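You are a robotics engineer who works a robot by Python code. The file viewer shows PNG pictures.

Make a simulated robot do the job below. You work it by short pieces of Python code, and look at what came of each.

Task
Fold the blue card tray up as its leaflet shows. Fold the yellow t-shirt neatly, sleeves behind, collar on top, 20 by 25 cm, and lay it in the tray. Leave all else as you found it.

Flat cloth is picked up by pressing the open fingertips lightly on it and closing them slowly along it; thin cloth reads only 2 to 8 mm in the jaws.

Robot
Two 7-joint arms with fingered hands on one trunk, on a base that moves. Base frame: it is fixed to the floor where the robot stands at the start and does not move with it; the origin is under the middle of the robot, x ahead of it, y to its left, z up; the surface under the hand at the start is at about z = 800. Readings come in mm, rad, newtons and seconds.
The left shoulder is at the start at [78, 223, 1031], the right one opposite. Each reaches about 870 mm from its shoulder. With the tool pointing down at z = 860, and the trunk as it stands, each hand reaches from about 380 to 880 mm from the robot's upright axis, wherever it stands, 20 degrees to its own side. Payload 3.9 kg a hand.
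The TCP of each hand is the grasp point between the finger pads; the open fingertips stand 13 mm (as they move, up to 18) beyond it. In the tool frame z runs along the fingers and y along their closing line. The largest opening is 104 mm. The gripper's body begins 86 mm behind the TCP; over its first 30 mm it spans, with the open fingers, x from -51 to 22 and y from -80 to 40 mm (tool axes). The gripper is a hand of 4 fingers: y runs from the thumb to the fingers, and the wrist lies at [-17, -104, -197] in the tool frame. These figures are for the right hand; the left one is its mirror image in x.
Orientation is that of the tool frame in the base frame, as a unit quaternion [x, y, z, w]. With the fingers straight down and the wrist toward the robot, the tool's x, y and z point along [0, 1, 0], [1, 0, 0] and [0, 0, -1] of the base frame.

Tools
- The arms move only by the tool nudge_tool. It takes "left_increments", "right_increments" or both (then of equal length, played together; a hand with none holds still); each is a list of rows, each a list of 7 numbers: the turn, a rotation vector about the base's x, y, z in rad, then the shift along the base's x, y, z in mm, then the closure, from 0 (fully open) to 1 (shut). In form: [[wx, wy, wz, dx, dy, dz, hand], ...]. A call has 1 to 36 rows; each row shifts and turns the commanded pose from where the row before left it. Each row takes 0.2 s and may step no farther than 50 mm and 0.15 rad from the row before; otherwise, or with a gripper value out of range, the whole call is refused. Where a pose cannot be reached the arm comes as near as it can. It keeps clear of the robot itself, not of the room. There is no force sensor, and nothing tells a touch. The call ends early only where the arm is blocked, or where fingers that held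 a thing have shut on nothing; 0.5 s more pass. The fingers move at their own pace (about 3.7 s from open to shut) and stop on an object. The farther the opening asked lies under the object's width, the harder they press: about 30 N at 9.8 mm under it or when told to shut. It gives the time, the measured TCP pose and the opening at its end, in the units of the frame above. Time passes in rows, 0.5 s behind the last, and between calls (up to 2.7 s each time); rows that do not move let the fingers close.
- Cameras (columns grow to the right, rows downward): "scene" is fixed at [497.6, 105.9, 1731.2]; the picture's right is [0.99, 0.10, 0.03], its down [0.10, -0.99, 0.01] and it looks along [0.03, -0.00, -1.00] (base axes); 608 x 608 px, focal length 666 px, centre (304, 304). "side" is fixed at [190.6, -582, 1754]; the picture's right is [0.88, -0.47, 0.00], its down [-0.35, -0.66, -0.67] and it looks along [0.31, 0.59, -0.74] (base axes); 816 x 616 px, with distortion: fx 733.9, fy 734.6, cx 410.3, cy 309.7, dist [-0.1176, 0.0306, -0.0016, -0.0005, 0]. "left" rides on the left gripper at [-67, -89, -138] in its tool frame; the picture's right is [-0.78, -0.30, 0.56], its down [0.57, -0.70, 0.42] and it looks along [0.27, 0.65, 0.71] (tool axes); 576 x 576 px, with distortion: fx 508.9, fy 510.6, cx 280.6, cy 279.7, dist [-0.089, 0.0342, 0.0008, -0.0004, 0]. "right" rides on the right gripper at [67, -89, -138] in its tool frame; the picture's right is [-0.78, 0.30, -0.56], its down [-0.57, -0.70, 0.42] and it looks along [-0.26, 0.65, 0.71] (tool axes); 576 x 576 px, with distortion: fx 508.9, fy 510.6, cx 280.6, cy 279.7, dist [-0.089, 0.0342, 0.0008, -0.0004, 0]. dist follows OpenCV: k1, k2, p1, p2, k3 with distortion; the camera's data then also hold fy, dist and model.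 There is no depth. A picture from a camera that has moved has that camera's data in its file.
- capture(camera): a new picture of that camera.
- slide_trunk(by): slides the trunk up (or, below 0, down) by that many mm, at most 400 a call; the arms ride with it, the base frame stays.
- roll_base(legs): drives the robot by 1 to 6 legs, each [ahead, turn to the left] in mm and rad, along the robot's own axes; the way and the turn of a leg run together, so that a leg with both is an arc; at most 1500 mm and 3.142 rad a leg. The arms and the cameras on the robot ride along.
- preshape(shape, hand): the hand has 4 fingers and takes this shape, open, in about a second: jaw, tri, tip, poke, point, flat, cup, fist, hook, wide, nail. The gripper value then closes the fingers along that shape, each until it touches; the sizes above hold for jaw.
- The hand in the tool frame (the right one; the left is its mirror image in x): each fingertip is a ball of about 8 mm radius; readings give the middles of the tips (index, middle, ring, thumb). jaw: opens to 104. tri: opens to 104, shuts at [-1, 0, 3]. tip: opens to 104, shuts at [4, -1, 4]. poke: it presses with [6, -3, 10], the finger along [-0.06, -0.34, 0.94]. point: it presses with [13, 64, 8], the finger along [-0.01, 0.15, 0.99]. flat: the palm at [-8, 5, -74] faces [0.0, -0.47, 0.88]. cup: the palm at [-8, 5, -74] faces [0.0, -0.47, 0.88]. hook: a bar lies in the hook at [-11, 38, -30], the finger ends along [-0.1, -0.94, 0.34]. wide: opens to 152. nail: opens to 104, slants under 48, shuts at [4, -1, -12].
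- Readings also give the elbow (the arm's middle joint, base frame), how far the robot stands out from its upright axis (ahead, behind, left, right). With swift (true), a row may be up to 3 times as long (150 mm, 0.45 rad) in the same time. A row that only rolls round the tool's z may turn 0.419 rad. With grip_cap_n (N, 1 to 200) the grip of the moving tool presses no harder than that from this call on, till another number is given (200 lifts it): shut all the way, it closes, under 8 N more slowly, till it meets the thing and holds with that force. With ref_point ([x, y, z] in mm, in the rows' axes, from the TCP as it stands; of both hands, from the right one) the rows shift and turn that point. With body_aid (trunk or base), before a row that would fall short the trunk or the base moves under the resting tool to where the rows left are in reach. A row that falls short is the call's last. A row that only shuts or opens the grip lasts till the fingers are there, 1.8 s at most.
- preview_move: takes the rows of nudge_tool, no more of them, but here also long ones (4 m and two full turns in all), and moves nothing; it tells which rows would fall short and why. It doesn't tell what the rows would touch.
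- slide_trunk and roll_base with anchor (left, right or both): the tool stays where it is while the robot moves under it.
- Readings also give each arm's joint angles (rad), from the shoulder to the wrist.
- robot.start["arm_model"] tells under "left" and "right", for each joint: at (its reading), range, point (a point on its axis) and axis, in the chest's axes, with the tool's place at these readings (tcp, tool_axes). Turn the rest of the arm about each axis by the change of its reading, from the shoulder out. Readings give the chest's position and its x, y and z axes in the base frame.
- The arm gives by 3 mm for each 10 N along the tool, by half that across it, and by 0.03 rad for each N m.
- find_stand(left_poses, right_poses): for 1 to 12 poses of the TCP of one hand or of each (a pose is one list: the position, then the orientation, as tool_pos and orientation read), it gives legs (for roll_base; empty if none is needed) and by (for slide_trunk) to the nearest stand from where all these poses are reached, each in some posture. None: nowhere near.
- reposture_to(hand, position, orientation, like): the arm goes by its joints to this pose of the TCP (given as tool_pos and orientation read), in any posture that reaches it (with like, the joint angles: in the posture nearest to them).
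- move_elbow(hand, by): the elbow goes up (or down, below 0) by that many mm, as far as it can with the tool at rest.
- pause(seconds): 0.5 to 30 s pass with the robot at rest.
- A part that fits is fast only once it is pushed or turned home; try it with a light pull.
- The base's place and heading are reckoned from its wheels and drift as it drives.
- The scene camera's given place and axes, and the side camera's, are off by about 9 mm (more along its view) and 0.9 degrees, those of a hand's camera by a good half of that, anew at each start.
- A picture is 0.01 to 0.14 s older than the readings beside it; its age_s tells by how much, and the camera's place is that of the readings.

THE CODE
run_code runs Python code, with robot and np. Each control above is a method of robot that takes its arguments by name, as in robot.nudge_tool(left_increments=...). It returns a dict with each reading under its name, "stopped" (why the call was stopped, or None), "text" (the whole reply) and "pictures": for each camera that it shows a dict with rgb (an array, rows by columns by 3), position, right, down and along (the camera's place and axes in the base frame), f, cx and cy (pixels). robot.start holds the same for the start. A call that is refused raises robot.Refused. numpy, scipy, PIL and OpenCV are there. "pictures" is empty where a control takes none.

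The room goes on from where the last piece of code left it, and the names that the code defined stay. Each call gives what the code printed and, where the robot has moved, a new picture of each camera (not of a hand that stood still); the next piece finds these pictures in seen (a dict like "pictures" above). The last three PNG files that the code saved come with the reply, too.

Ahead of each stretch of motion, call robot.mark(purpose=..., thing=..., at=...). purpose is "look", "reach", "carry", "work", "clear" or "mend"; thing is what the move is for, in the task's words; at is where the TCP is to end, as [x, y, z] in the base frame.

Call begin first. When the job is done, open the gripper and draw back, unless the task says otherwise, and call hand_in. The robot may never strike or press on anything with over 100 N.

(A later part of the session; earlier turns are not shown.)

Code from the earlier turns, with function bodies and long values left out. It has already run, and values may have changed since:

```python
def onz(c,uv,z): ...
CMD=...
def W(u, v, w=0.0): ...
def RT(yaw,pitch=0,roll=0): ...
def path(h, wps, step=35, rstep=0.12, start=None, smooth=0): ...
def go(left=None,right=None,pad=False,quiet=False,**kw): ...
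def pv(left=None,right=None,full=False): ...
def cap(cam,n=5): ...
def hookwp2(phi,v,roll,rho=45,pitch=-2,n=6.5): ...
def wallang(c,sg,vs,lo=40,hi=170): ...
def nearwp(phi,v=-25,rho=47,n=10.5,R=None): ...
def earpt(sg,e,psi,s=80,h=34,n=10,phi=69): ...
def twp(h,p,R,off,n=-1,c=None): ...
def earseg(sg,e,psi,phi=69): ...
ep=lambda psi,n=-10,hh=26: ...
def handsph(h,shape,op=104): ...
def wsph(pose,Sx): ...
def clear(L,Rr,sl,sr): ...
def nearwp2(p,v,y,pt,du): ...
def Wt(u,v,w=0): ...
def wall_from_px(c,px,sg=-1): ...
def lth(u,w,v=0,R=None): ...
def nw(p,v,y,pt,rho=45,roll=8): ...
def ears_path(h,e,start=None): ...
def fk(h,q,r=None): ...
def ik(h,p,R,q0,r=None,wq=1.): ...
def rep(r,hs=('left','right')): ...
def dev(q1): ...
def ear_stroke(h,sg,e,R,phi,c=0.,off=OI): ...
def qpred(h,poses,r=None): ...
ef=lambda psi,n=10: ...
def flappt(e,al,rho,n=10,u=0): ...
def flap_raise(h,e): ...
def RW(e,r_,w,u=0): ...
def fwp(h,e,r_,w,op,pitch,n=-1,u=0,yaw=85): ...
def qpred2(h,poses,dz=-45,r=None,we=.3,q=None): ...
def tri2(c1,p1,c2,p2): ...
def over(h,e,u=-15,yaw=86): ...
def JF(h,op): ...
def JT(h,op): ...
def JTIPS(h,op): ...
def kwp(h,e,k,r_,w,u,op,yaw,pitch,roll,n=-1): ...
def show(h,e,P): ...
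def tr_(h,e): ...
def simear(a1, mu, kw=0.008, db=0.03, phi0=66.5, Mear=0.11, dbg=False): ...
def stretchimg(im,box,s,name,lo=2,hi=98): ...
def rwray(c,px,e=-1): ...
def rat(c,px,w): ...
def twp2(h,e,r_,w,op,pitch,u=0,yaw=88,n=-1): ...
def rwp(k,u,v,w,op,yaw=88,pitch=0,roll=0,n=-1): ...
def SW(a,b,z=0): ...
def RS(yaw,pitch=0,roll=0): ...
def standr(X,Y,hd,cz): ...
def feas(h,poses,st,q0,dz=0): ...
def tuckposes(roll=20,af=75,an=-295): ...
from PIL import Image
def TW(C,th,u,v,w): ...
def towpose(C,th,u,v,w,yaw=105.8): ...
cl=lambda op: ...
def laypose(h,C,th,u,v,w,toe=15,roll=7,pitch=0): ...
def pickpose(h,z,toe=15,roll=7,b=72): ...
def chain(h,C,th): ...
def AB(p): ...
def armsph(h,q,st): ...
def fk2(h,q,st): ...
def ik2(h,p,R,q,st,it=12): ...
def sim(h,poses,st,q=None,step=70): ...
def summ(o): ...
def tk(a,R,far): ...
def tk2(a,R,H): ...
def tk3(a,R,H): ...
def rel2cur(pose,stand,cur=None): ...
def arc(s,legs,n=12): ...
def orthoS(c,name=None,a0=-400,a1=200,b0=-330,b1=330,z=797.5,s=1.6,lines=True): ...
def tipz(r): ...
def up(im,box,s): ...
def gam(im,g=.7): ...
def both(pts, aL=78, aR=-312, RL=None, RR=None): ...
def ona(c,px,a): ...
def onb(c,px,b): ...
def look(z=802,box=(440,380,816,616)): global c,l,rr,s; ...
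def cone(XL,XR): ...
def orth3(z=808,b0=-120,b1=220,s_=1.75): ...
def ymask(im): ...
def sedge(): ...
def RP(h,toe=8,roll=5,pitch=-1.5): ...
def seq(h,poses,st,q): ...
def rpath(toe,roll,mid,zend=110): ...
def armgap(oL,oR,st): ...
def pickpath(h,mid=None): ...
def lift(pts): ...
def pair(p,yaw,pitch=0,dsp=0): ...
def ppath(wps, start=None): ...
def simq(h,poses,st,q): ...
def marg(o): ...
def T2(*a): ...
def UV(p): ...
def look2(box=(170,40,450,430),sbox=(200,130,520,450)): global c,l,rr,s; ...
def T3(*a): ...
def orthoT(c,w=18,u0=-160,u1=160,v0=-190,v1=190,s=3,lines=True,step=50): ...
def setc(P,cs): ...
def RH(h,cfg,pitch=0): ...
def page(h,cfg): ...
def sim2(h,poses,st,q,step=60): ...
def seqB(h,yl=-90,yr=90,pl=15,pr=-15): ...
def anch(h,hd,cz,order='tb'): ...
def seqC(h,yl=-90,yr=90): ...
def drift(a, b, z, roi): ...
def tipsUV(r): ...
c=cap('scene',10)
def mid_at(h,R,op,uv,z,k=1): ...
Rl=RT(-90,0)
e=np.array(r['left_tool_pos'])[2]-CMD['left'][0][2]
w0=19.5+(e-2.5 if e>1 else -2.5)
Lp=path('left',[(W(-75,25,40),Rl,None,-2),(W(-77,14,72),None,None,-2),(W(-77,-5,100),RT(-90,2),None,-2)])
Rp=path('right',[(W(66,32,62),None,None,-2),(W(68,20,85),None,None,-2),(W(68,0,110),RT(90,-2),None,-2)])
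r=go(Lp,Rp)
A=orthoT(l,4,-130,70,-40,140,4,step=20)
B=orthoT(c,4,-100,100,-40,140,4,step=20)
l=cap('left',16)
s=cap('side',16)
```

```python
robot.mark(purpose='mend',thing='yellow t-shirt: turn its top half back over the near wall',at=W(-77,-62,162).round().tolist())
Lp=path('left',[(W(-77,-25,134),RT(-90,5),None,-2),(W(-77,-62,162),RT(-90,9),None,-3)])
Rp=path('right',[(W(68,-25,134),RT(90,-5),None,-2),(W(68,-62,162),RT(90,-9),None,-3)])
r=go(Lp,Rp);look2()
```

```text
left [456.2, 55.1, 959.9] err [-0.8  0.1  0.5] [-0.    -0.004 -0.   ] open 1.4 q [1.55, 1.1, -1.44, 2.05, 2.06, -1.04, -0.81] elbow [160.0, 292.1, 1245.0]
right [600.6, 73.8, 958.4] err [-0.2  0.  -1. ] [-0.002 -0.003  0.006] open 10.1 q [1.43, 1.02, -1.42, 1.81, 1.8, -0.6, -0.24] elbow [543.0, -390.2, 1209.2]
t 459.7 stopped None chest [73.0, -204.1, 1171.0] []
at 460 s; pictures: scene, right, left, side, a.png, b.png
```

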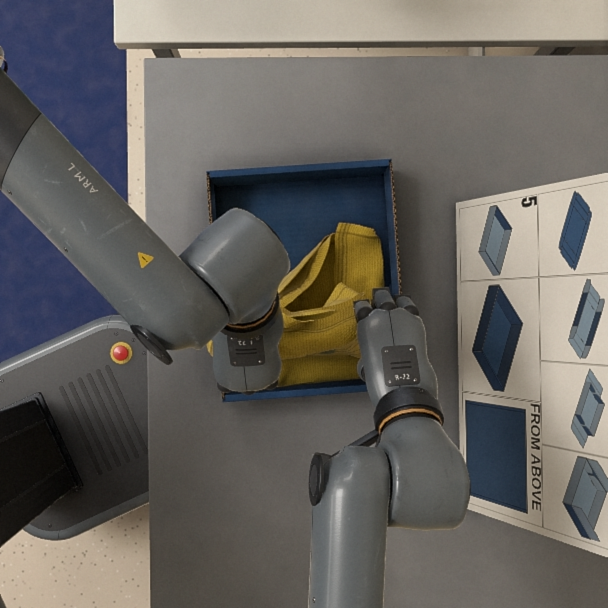

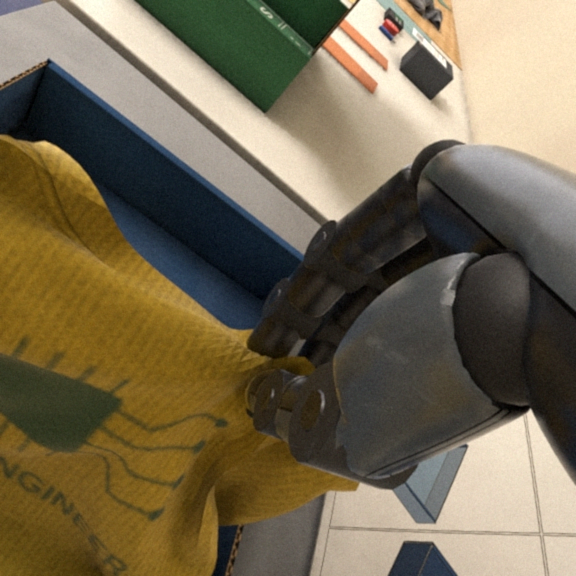

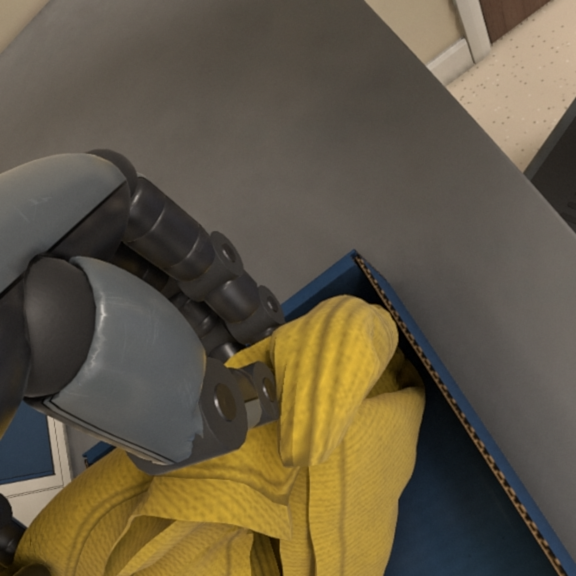

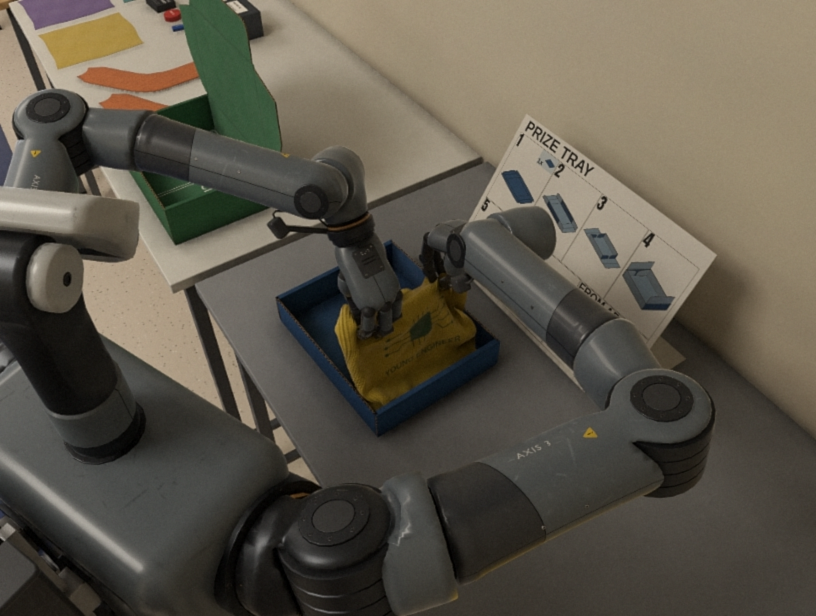

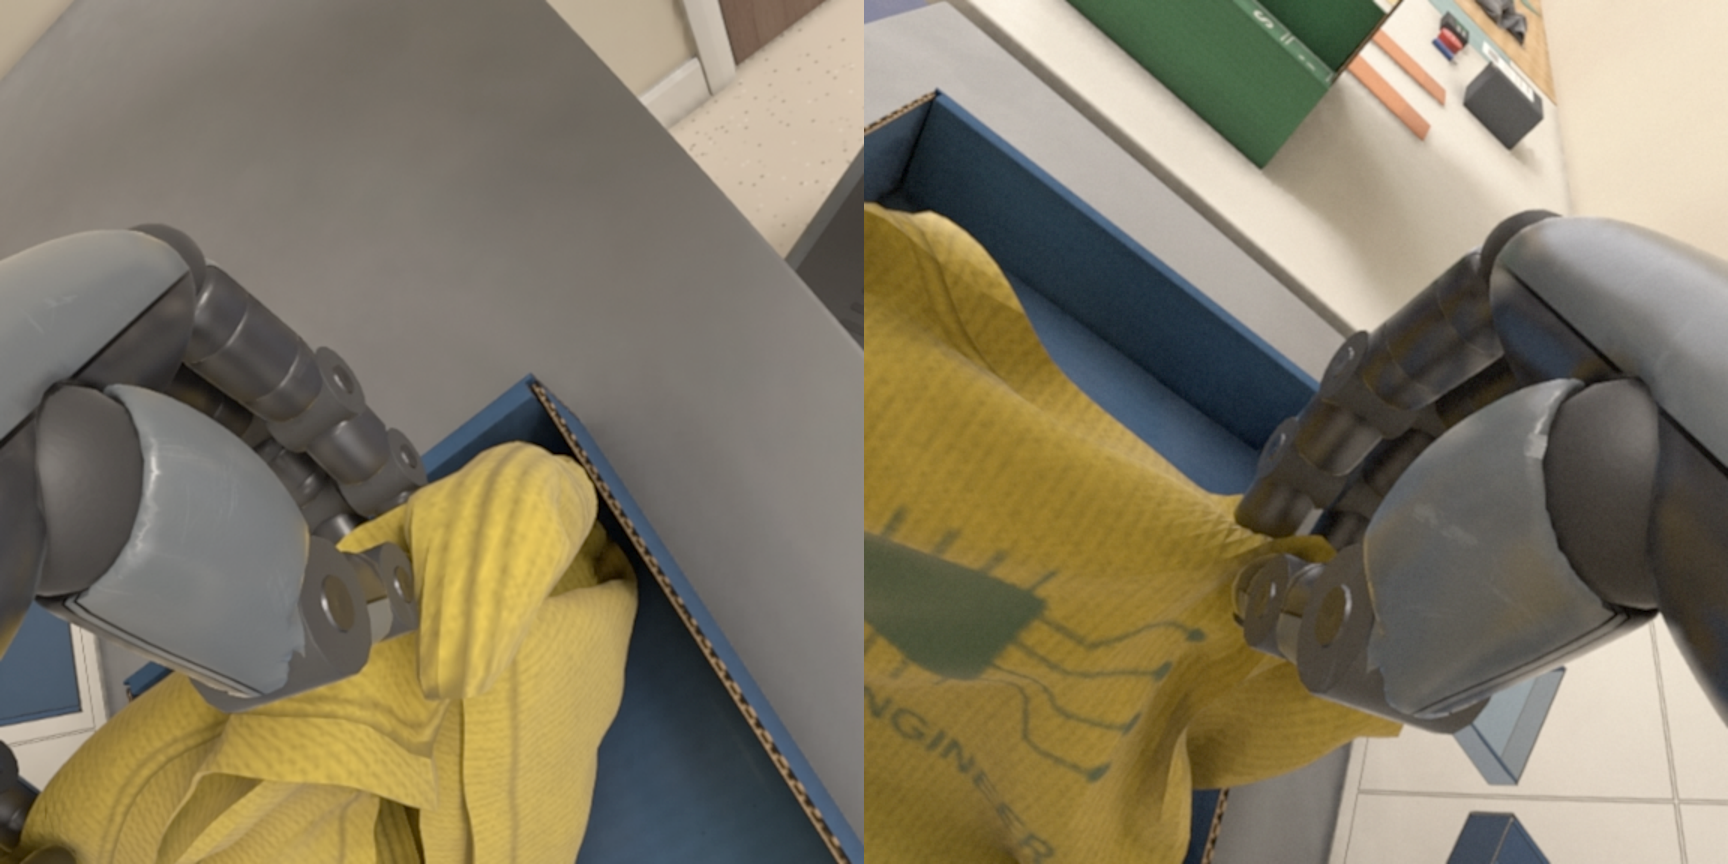

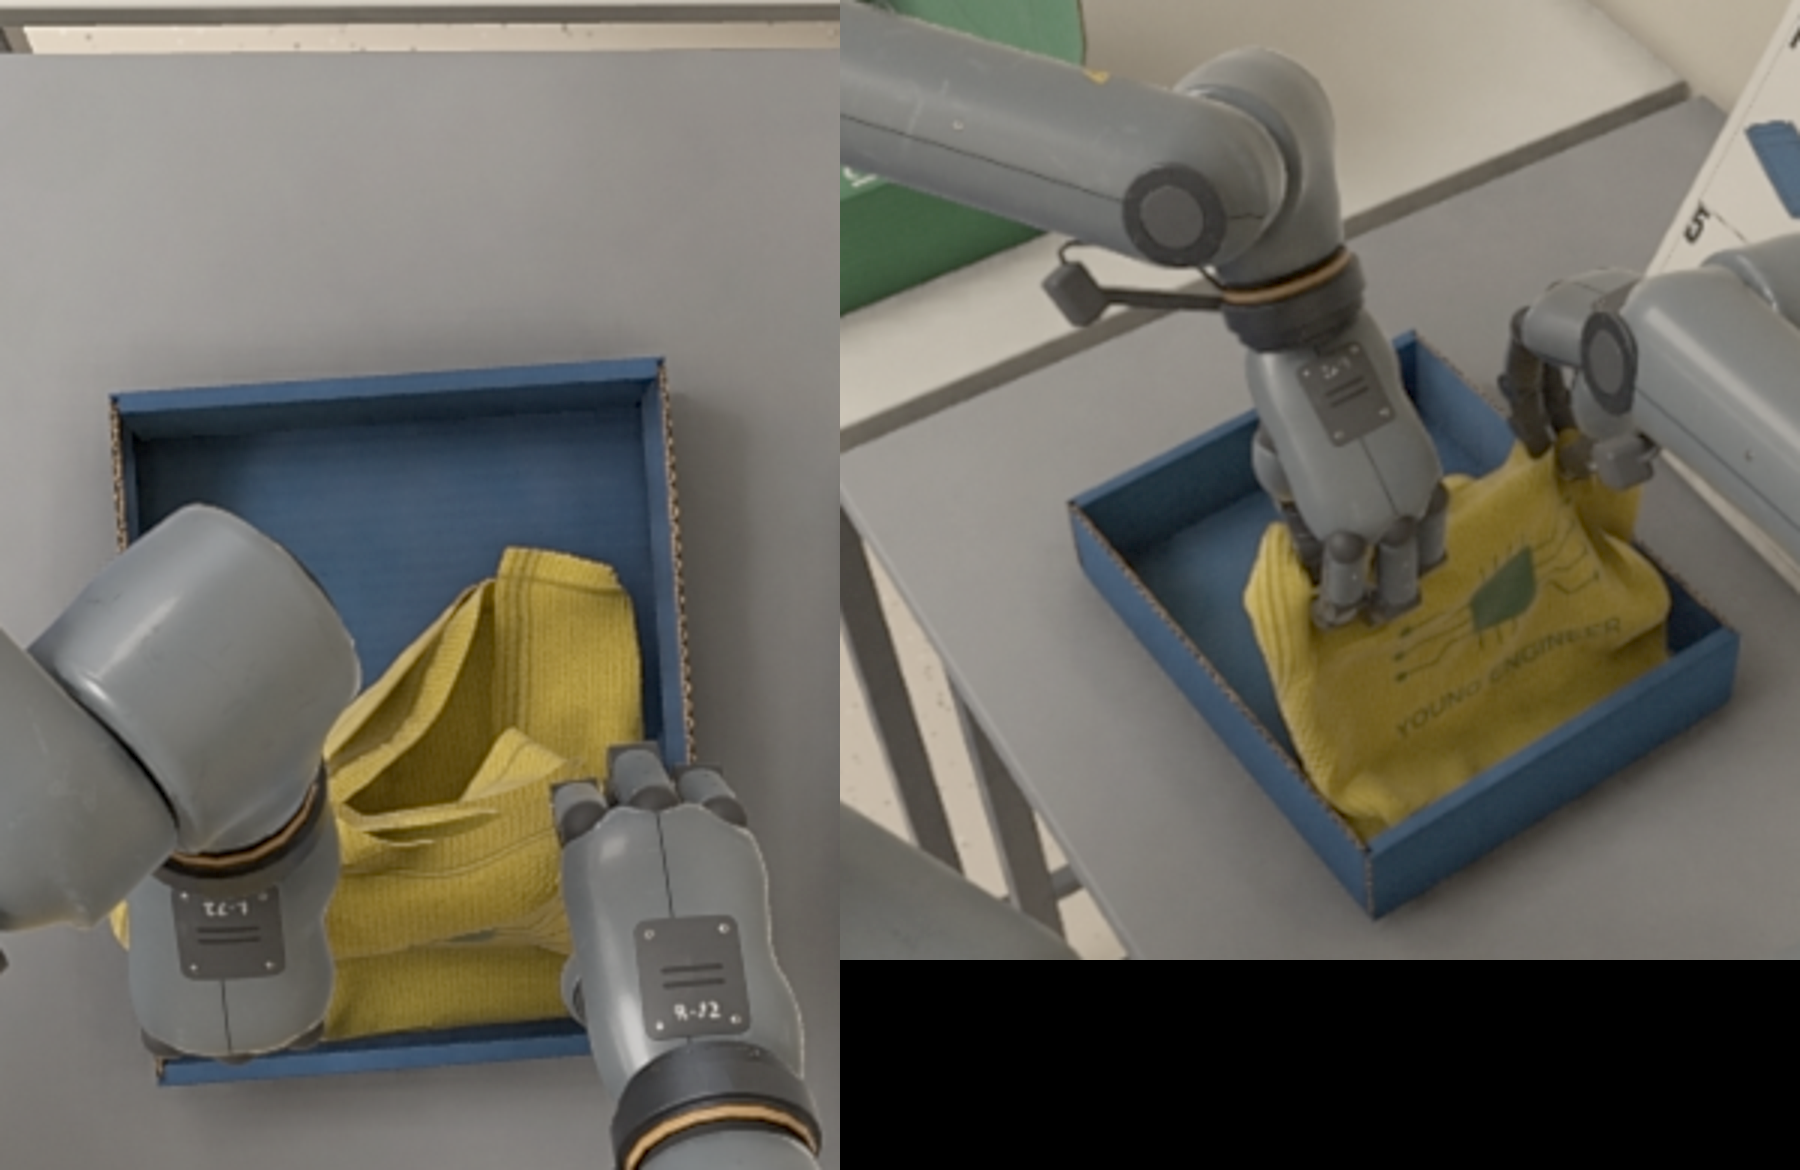

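```python
robot.mark(purpose='mend',thing='yellow t-shirt: lay the left flaps down farther in',at=W(-25,5,125).round().tolist())
print(UV(W(0,0,0)+RT(-90,0,20)@np.array([0,0,-100.])))
Lp=path('left',[(W(-55,-40,152),RT(-90,6),None,-3),(W(-25,-15,138),RT(-90,3),None,-3),(W(-22,2,122),RT(-90,0),None,-2)])
Rp=path('right',[(W(74,-42,150),RT(90,-6),None,-3),(W(80,-20,133),RT(90,-3),None,-3),(W(80,-4,117),RT(90,0),None,-2)])
print(clear(Lp,Rp,'jaw','jaw'));oL=qpred('left',Lp);oR=qpred('right',Rp);print(armgap(oL,oR,r));pv(Lp,Rp)
```

```text
[-34.20201433   0.          93.96926208]
[63, 58, 53, 45, 37, 29, 27, 25]
left qmin [1.38, 1.02, -1.43, 1.67, 2.08, -1.13, -1.2, 0.0] 
     qmax [1.53, 1.09, -1.36, 2.01, 2.22, -1.05, -0.86, 0.0]
right qmin [1.44, 0.7, -1.49, 1.48, 1.76, -0.71, -0.23, 0.0] 
     qmax [1.48, 0.98, -1.43, 1.78, 1.79, -0.61, -0.21, 0.0]
[63, 58, 53, 45, 37, 29, 27, 25]
every row is in reach
left fingertips at the last pose, as now bent (base frame): [[495.0, 114.0, 915.0], [514.0, 116.0, 915.0], [532.0, 125.0, 919.0], [502.0, 131.0, 919.0]]
right fingertips at the last pose, as now bent (base frame): [[596.0, 142.0, 911.0], [615.0, 144.0, 911.0], [634.0, 144.0, 913.0], [605.0, 126.0, 913.0]]
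at 460 s; pictures: scene, side
```

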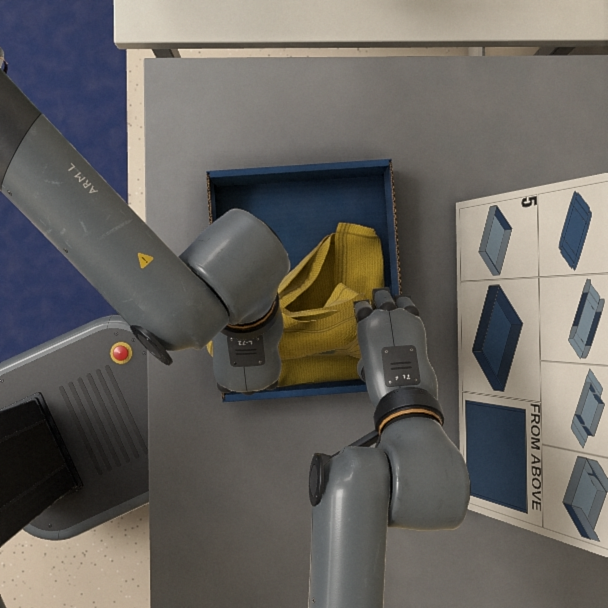

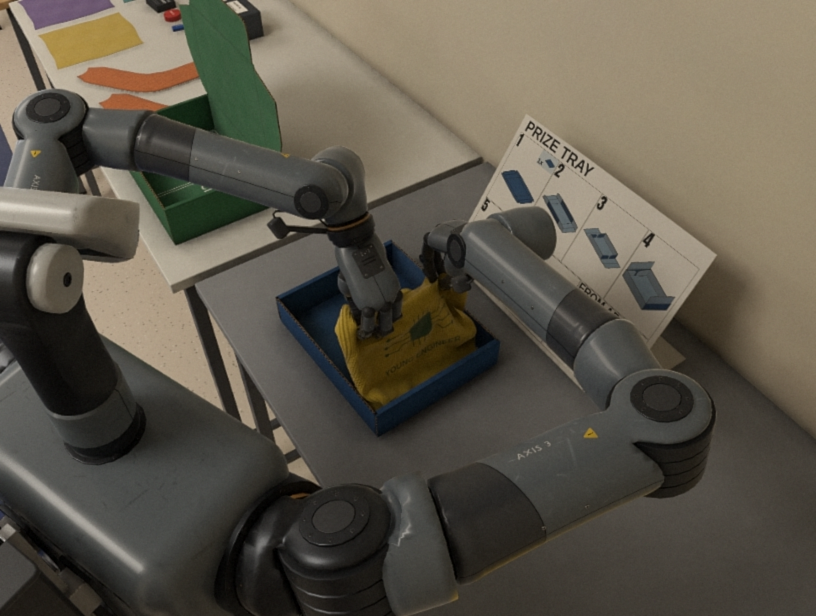

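```python
Lp=path('left',[(W(-55,-40,152),RT(-90,6,10),None,-3),(W(-25,-15,138),RT(-90,3,20),None,-3),(W(-22,2,122),RT(-90,0,25),None,-2)])
oL=qpred('left',Lp)
r=go(Lp,Rp);look2()
```

```text
left qmin [1.29, 1.13, -1.43, 2.05, 1.96, -0.99, -1.29, 0.0] 
     qmax [1.53, 1.28, -1.38, 2.08, 2.04, -0.66, -0.86, 0.0]
left [501.9, 125.8, 919.4] err [-1.4  0.2  0. ] [ 0.001 -0.     0.005] open 1.4 q [1.28, 1.28, -1.37, 2.06, 1.98, -0.67, -1.28] elbow [96.9, 316.0, 1206.0]
right [605.3, 131.9, 913.7] err [ 0.1 -1.  -0.7] [-0.002  0.002  0.006] open 10.1 q [1.48, 0.7, -1.49, 1.48, 1.77, -0.71, -0.22] elbow [541.1, -298.9, 1194.1]
t 462.6 stopped None chest [72.9, -204.5, 1171.4] []
at 463 s; pictures: scene, right, left, side, a.png, b.png
```

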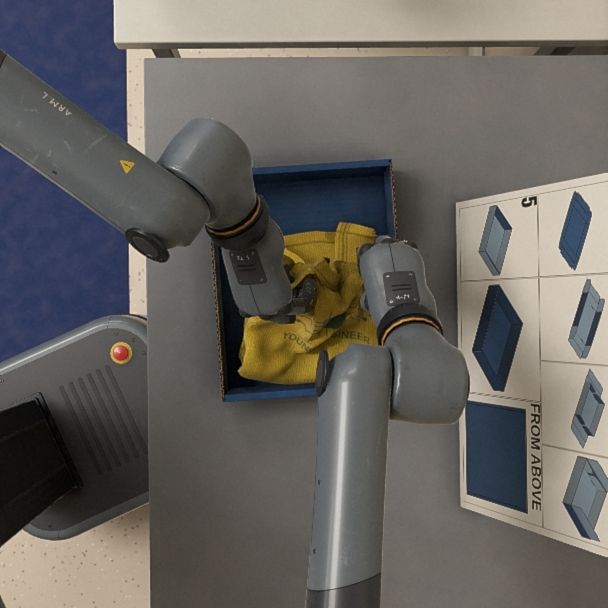

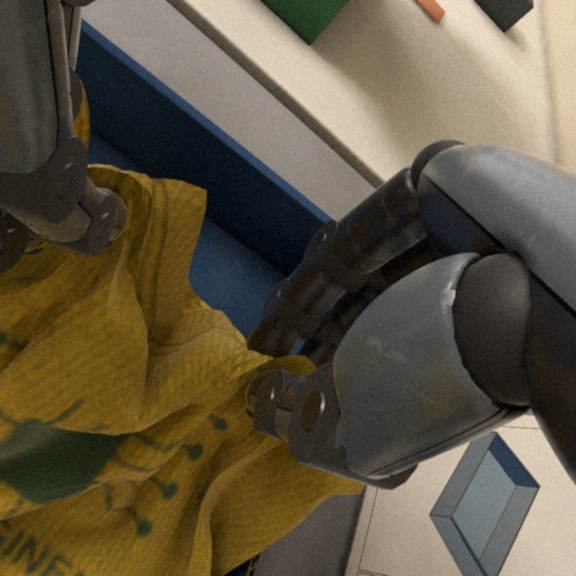

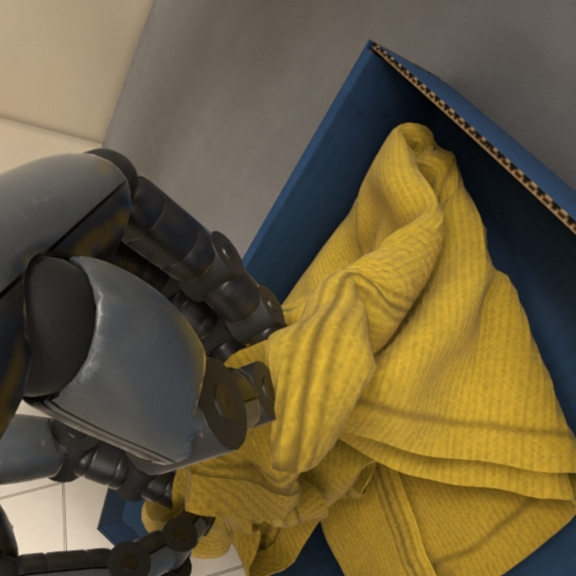

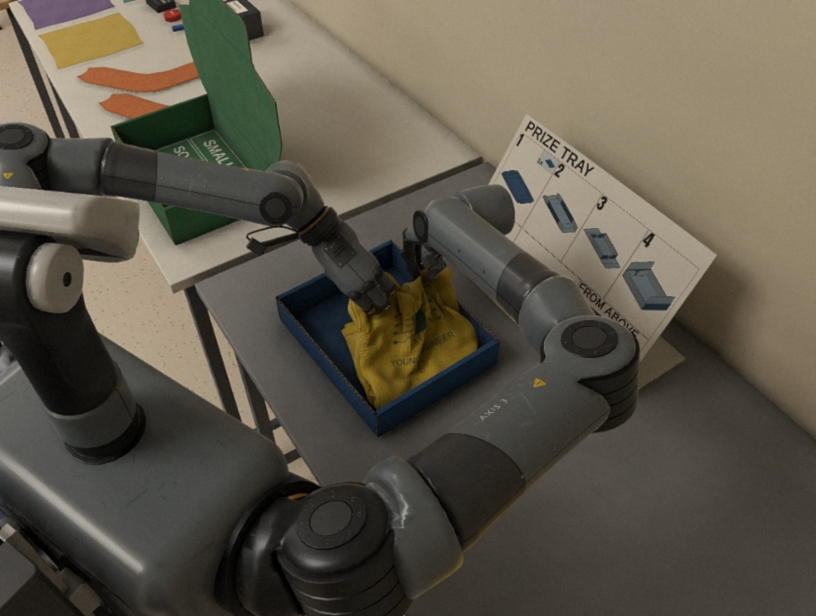

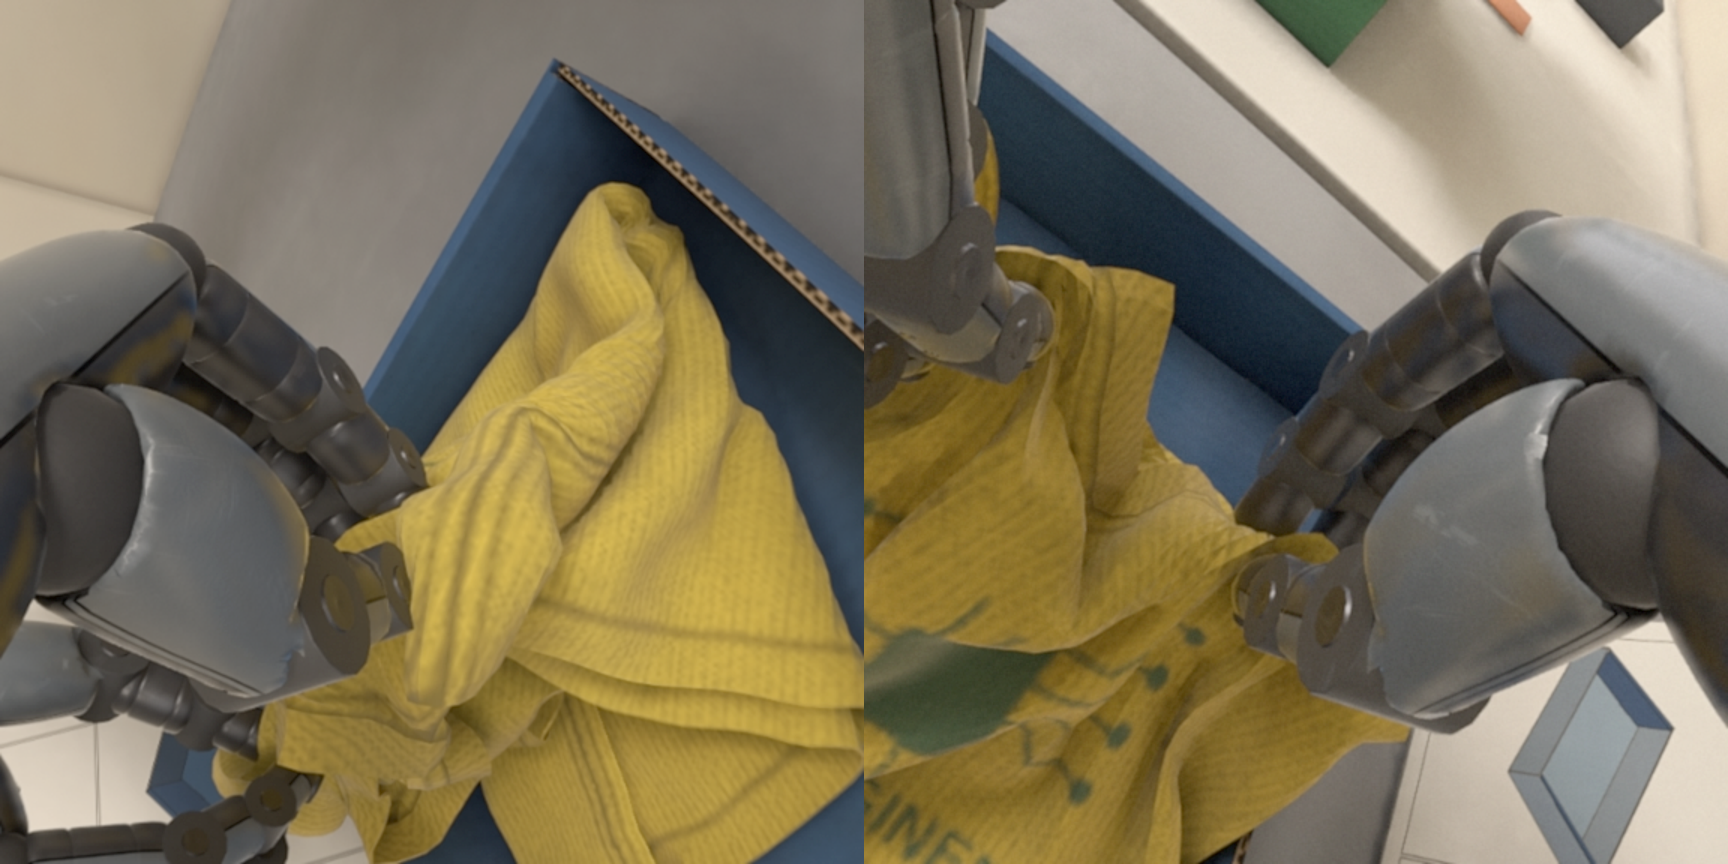

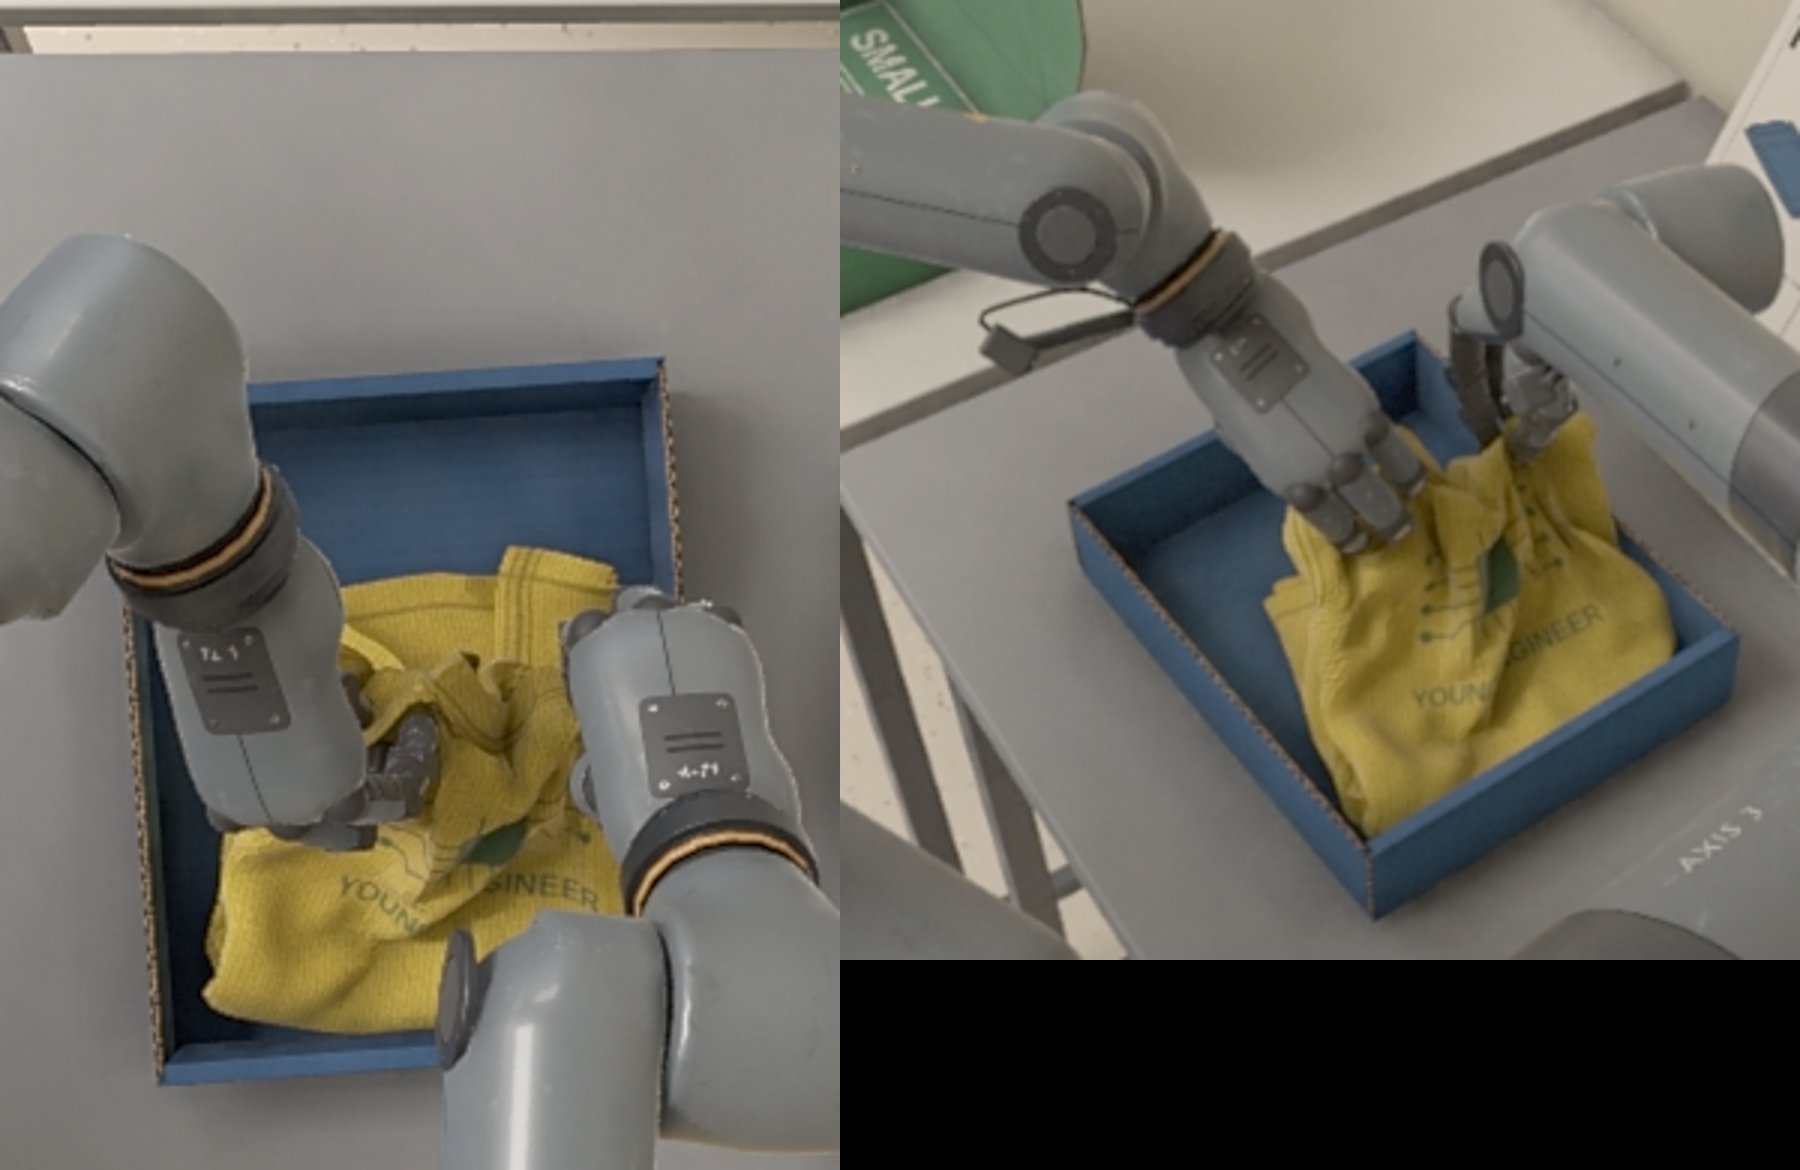

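```python
for px in [(338,437),(352,400),(575,470),(575,440),(500,272),(455,155),(405,125),(372,360),(440,210),(375,465)]:
    print(px,[UV(onz(l,[px],797.4+w)[0]).round().tolist() for w in(5,30,60,90)])
A=orthoT(l,8,-130,130,-150,110,3,step=20);B=orthoT(s,8,-130,130,-150,110,3,step=20)
Image.fromarray(gam(np.hstack([A,B]))).save('c.png')
Image.fromarray(gam(up(l['rgb'],(176,176,576,576),3),.6)).save('a.png')
```

```text
(338, 437) [[74.0, -31.0, 5.0], [48.0, -16.0, 30.0], [17.0, 1.0, 60.0], [-14.0, 18.0, 90.0]]
(352, 400) [[51.0, -42.0, 5.0], [27.0, -26.0, 30.0], [-0.0, -7.0, 60.0], [-28.0, 12.0, 90.0]]
(575, 470) [[-43.0, 54.0, 5.0], [-55.0, 59.0, 30.0], [-70.0, 64.0, 60.0], [-84.0, 69.0, 90.0]]
(575, 440) [[-51.0, 45.0, 5.0], [-62.0, 51.0, 30.0], [-75.0, 57.0, 60.0], [-89.0, 64.0, 90.0]]
(500, 272) [[-69.0, -32.0, 5.0], [-78.0, -17.0, 30.0], [-89.0, 0.0, 60.0], [-100.0, 18.0, 90.0]]
(455, 155) [[-91.0, -100.0, 5.0], [-97.0, -77.0, 30.0], [-105.0, -50.0, 60.0], [-113.0, -23.0, 90.0]]
(405, 125) [[-82.0, -146.0, 5.0], [-90.0, -118.0, 30.0], [-98.0, -84.0, 60.0], [-107.0, -51.0, 90.0]]
(372, 360) [[23.0, -51.0, 5.0], [3.0, -34.0, 30.0], [-21.0, -14.0, 60.0], [-45.0, 6.0, 90.0]]
(440, 210) [[-65.0, -84.0, 5.0], [-75.0, -63.0, 30.0], [-86.0, -38.0, 60.0], [-97.0, -13.0, 90.0]]
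(375, 465) [[55.0, -2.0, 5.0], [31.0, 9.0, 30.0], [3.0, 22.0, 60.0], [-25.0, 36.0, 90.0]]
at 463 s; pictures: c.png, a.png
```

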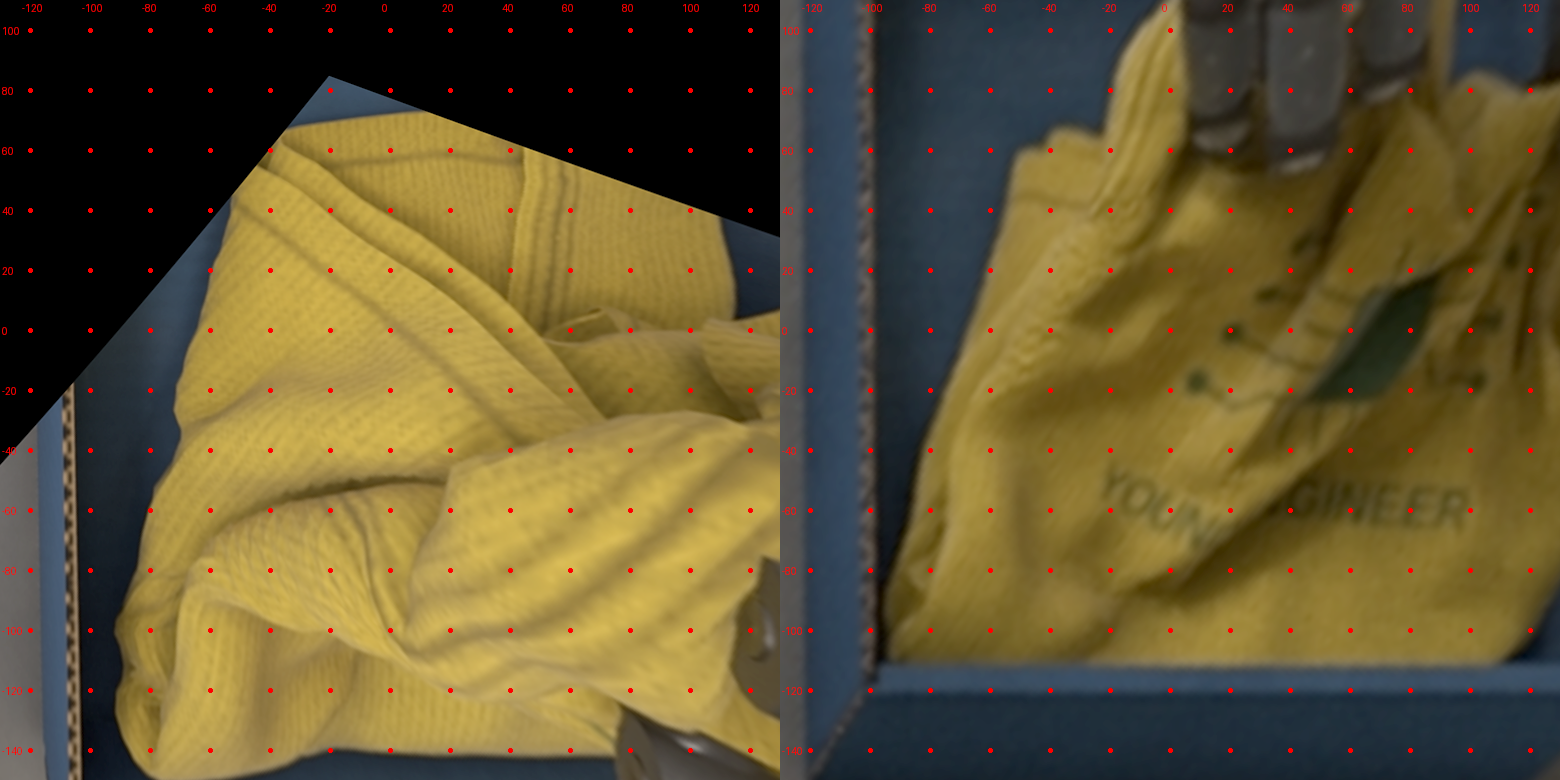

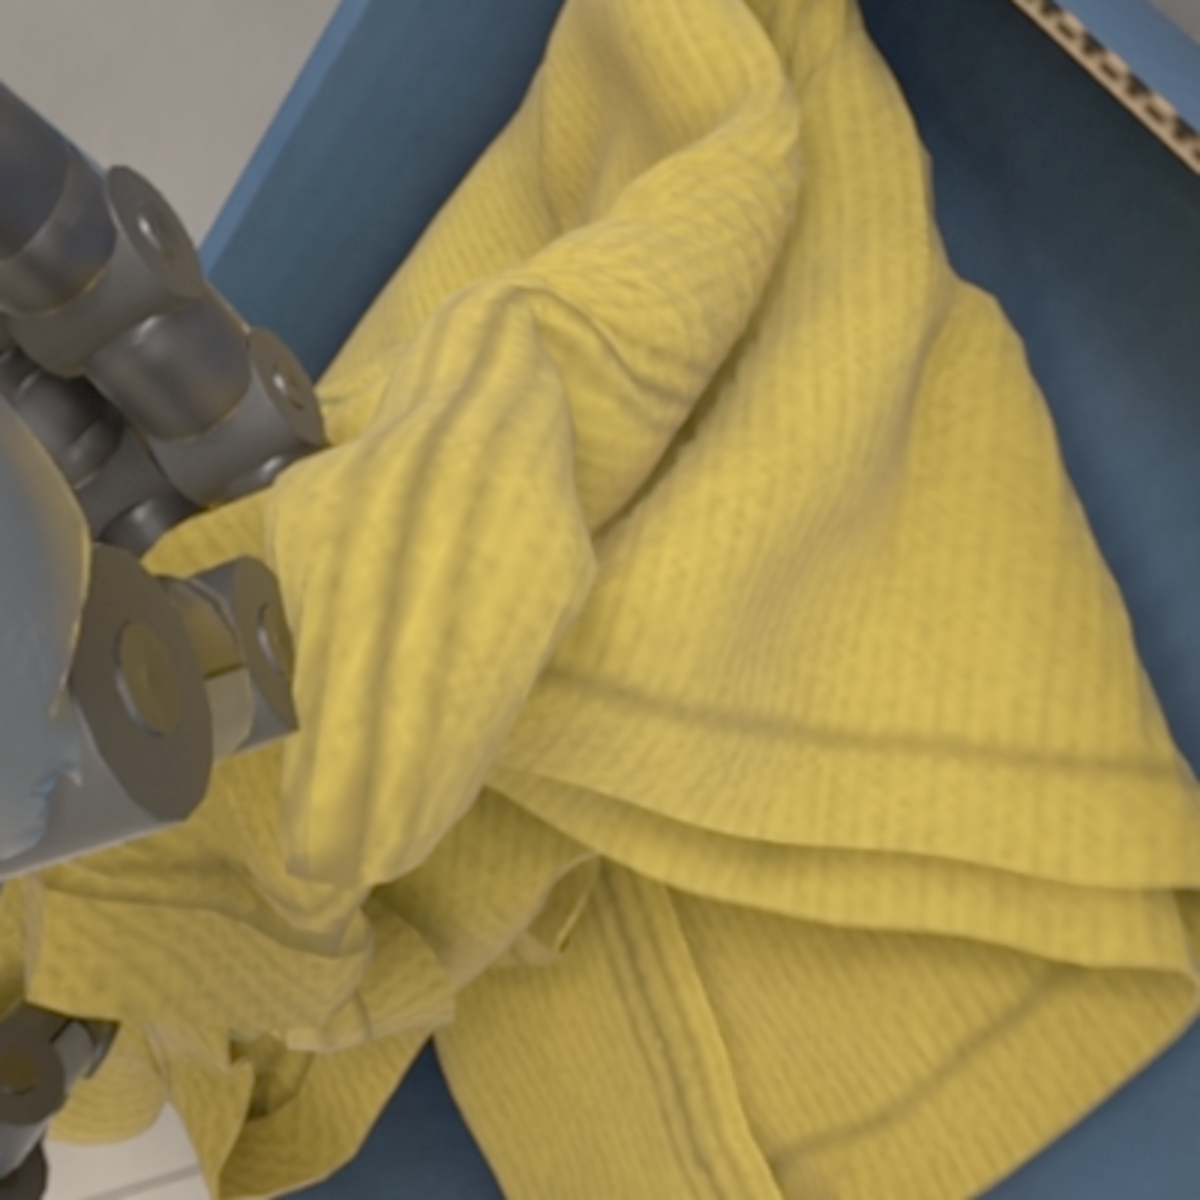

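```python
def gaps(r):
    for h in('left','right'):
        T=np.array(r[h+'_fingertips']);print(h,'gaps',(np.linalg.norm(T[:2]-T[3],axis=1)-16).round(1),r[h+'_opening'])
gaps(r)
robot.mark(purpose='mend',thing='yellow t-shirt: set the hem flap corner down in its place',at=W(-26,62,26).round().tolist())
Lp=path('left',[(W(-23,34,90),RT(-90,0,16),None,-3),(W(-25,55,52),RT(-90,0,7),None,-3),(W(-26,62,26),RT(-90,0,3),None,-2)],smooth=1)
Rp=path('right',[(W(79,18,95),RT(90,0),None,-3),(W(74,30,72),None,None,-3),(W(72,34,64),None,None,-2)],smooth=1)
print(clear(Lp,Rp,'jaw','jaw'))
r=go(Lp,Rp);tipsUV(r);look2()
```

```text
left gaps [2.4 2.1] 1.4
right gaps [2.6 5.8] 10.1
[41, 39, 38, 37, 36, 35, 33, 30]
left [490.2, 183.6, 825.5] err [-1.3 -0.9  2.1] [0.003 0.    0.002] open 1.3 q [1.22, 1.02, -1.41, 1.54, 2.19, -1.05, -1.45] elbow [159.1, 298.1, 1158.0]
right [591.8, 168.1, 861.2] err [-0.5 -1.4 -0.2] [0.    0.    0.006] open 10.1 q [1.44, 0.52, -1.54, 1.31, 1.74, -0.65, -0.24] elbow [529.2, -256.0, 1162.8]
t 465.0 stopped None chest [72.6, -205.2, 1169.0] []
left tips u,v,z [[-35.1, 51.7, 822.0], [-15.9, 50.8, 821.1], [2.3, 58.1, 826.0], [-25.0, 66.0, 824.5]]
right tips u,v,z [[63.0, 43.7, 858.7], [83.1, 44.1, 858.2], [100.9, 40.3, 860.4], [70.3, 26.7, 860.3]]
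at 465 s; pictures: scene, right, left, side, a.png, b.png
```

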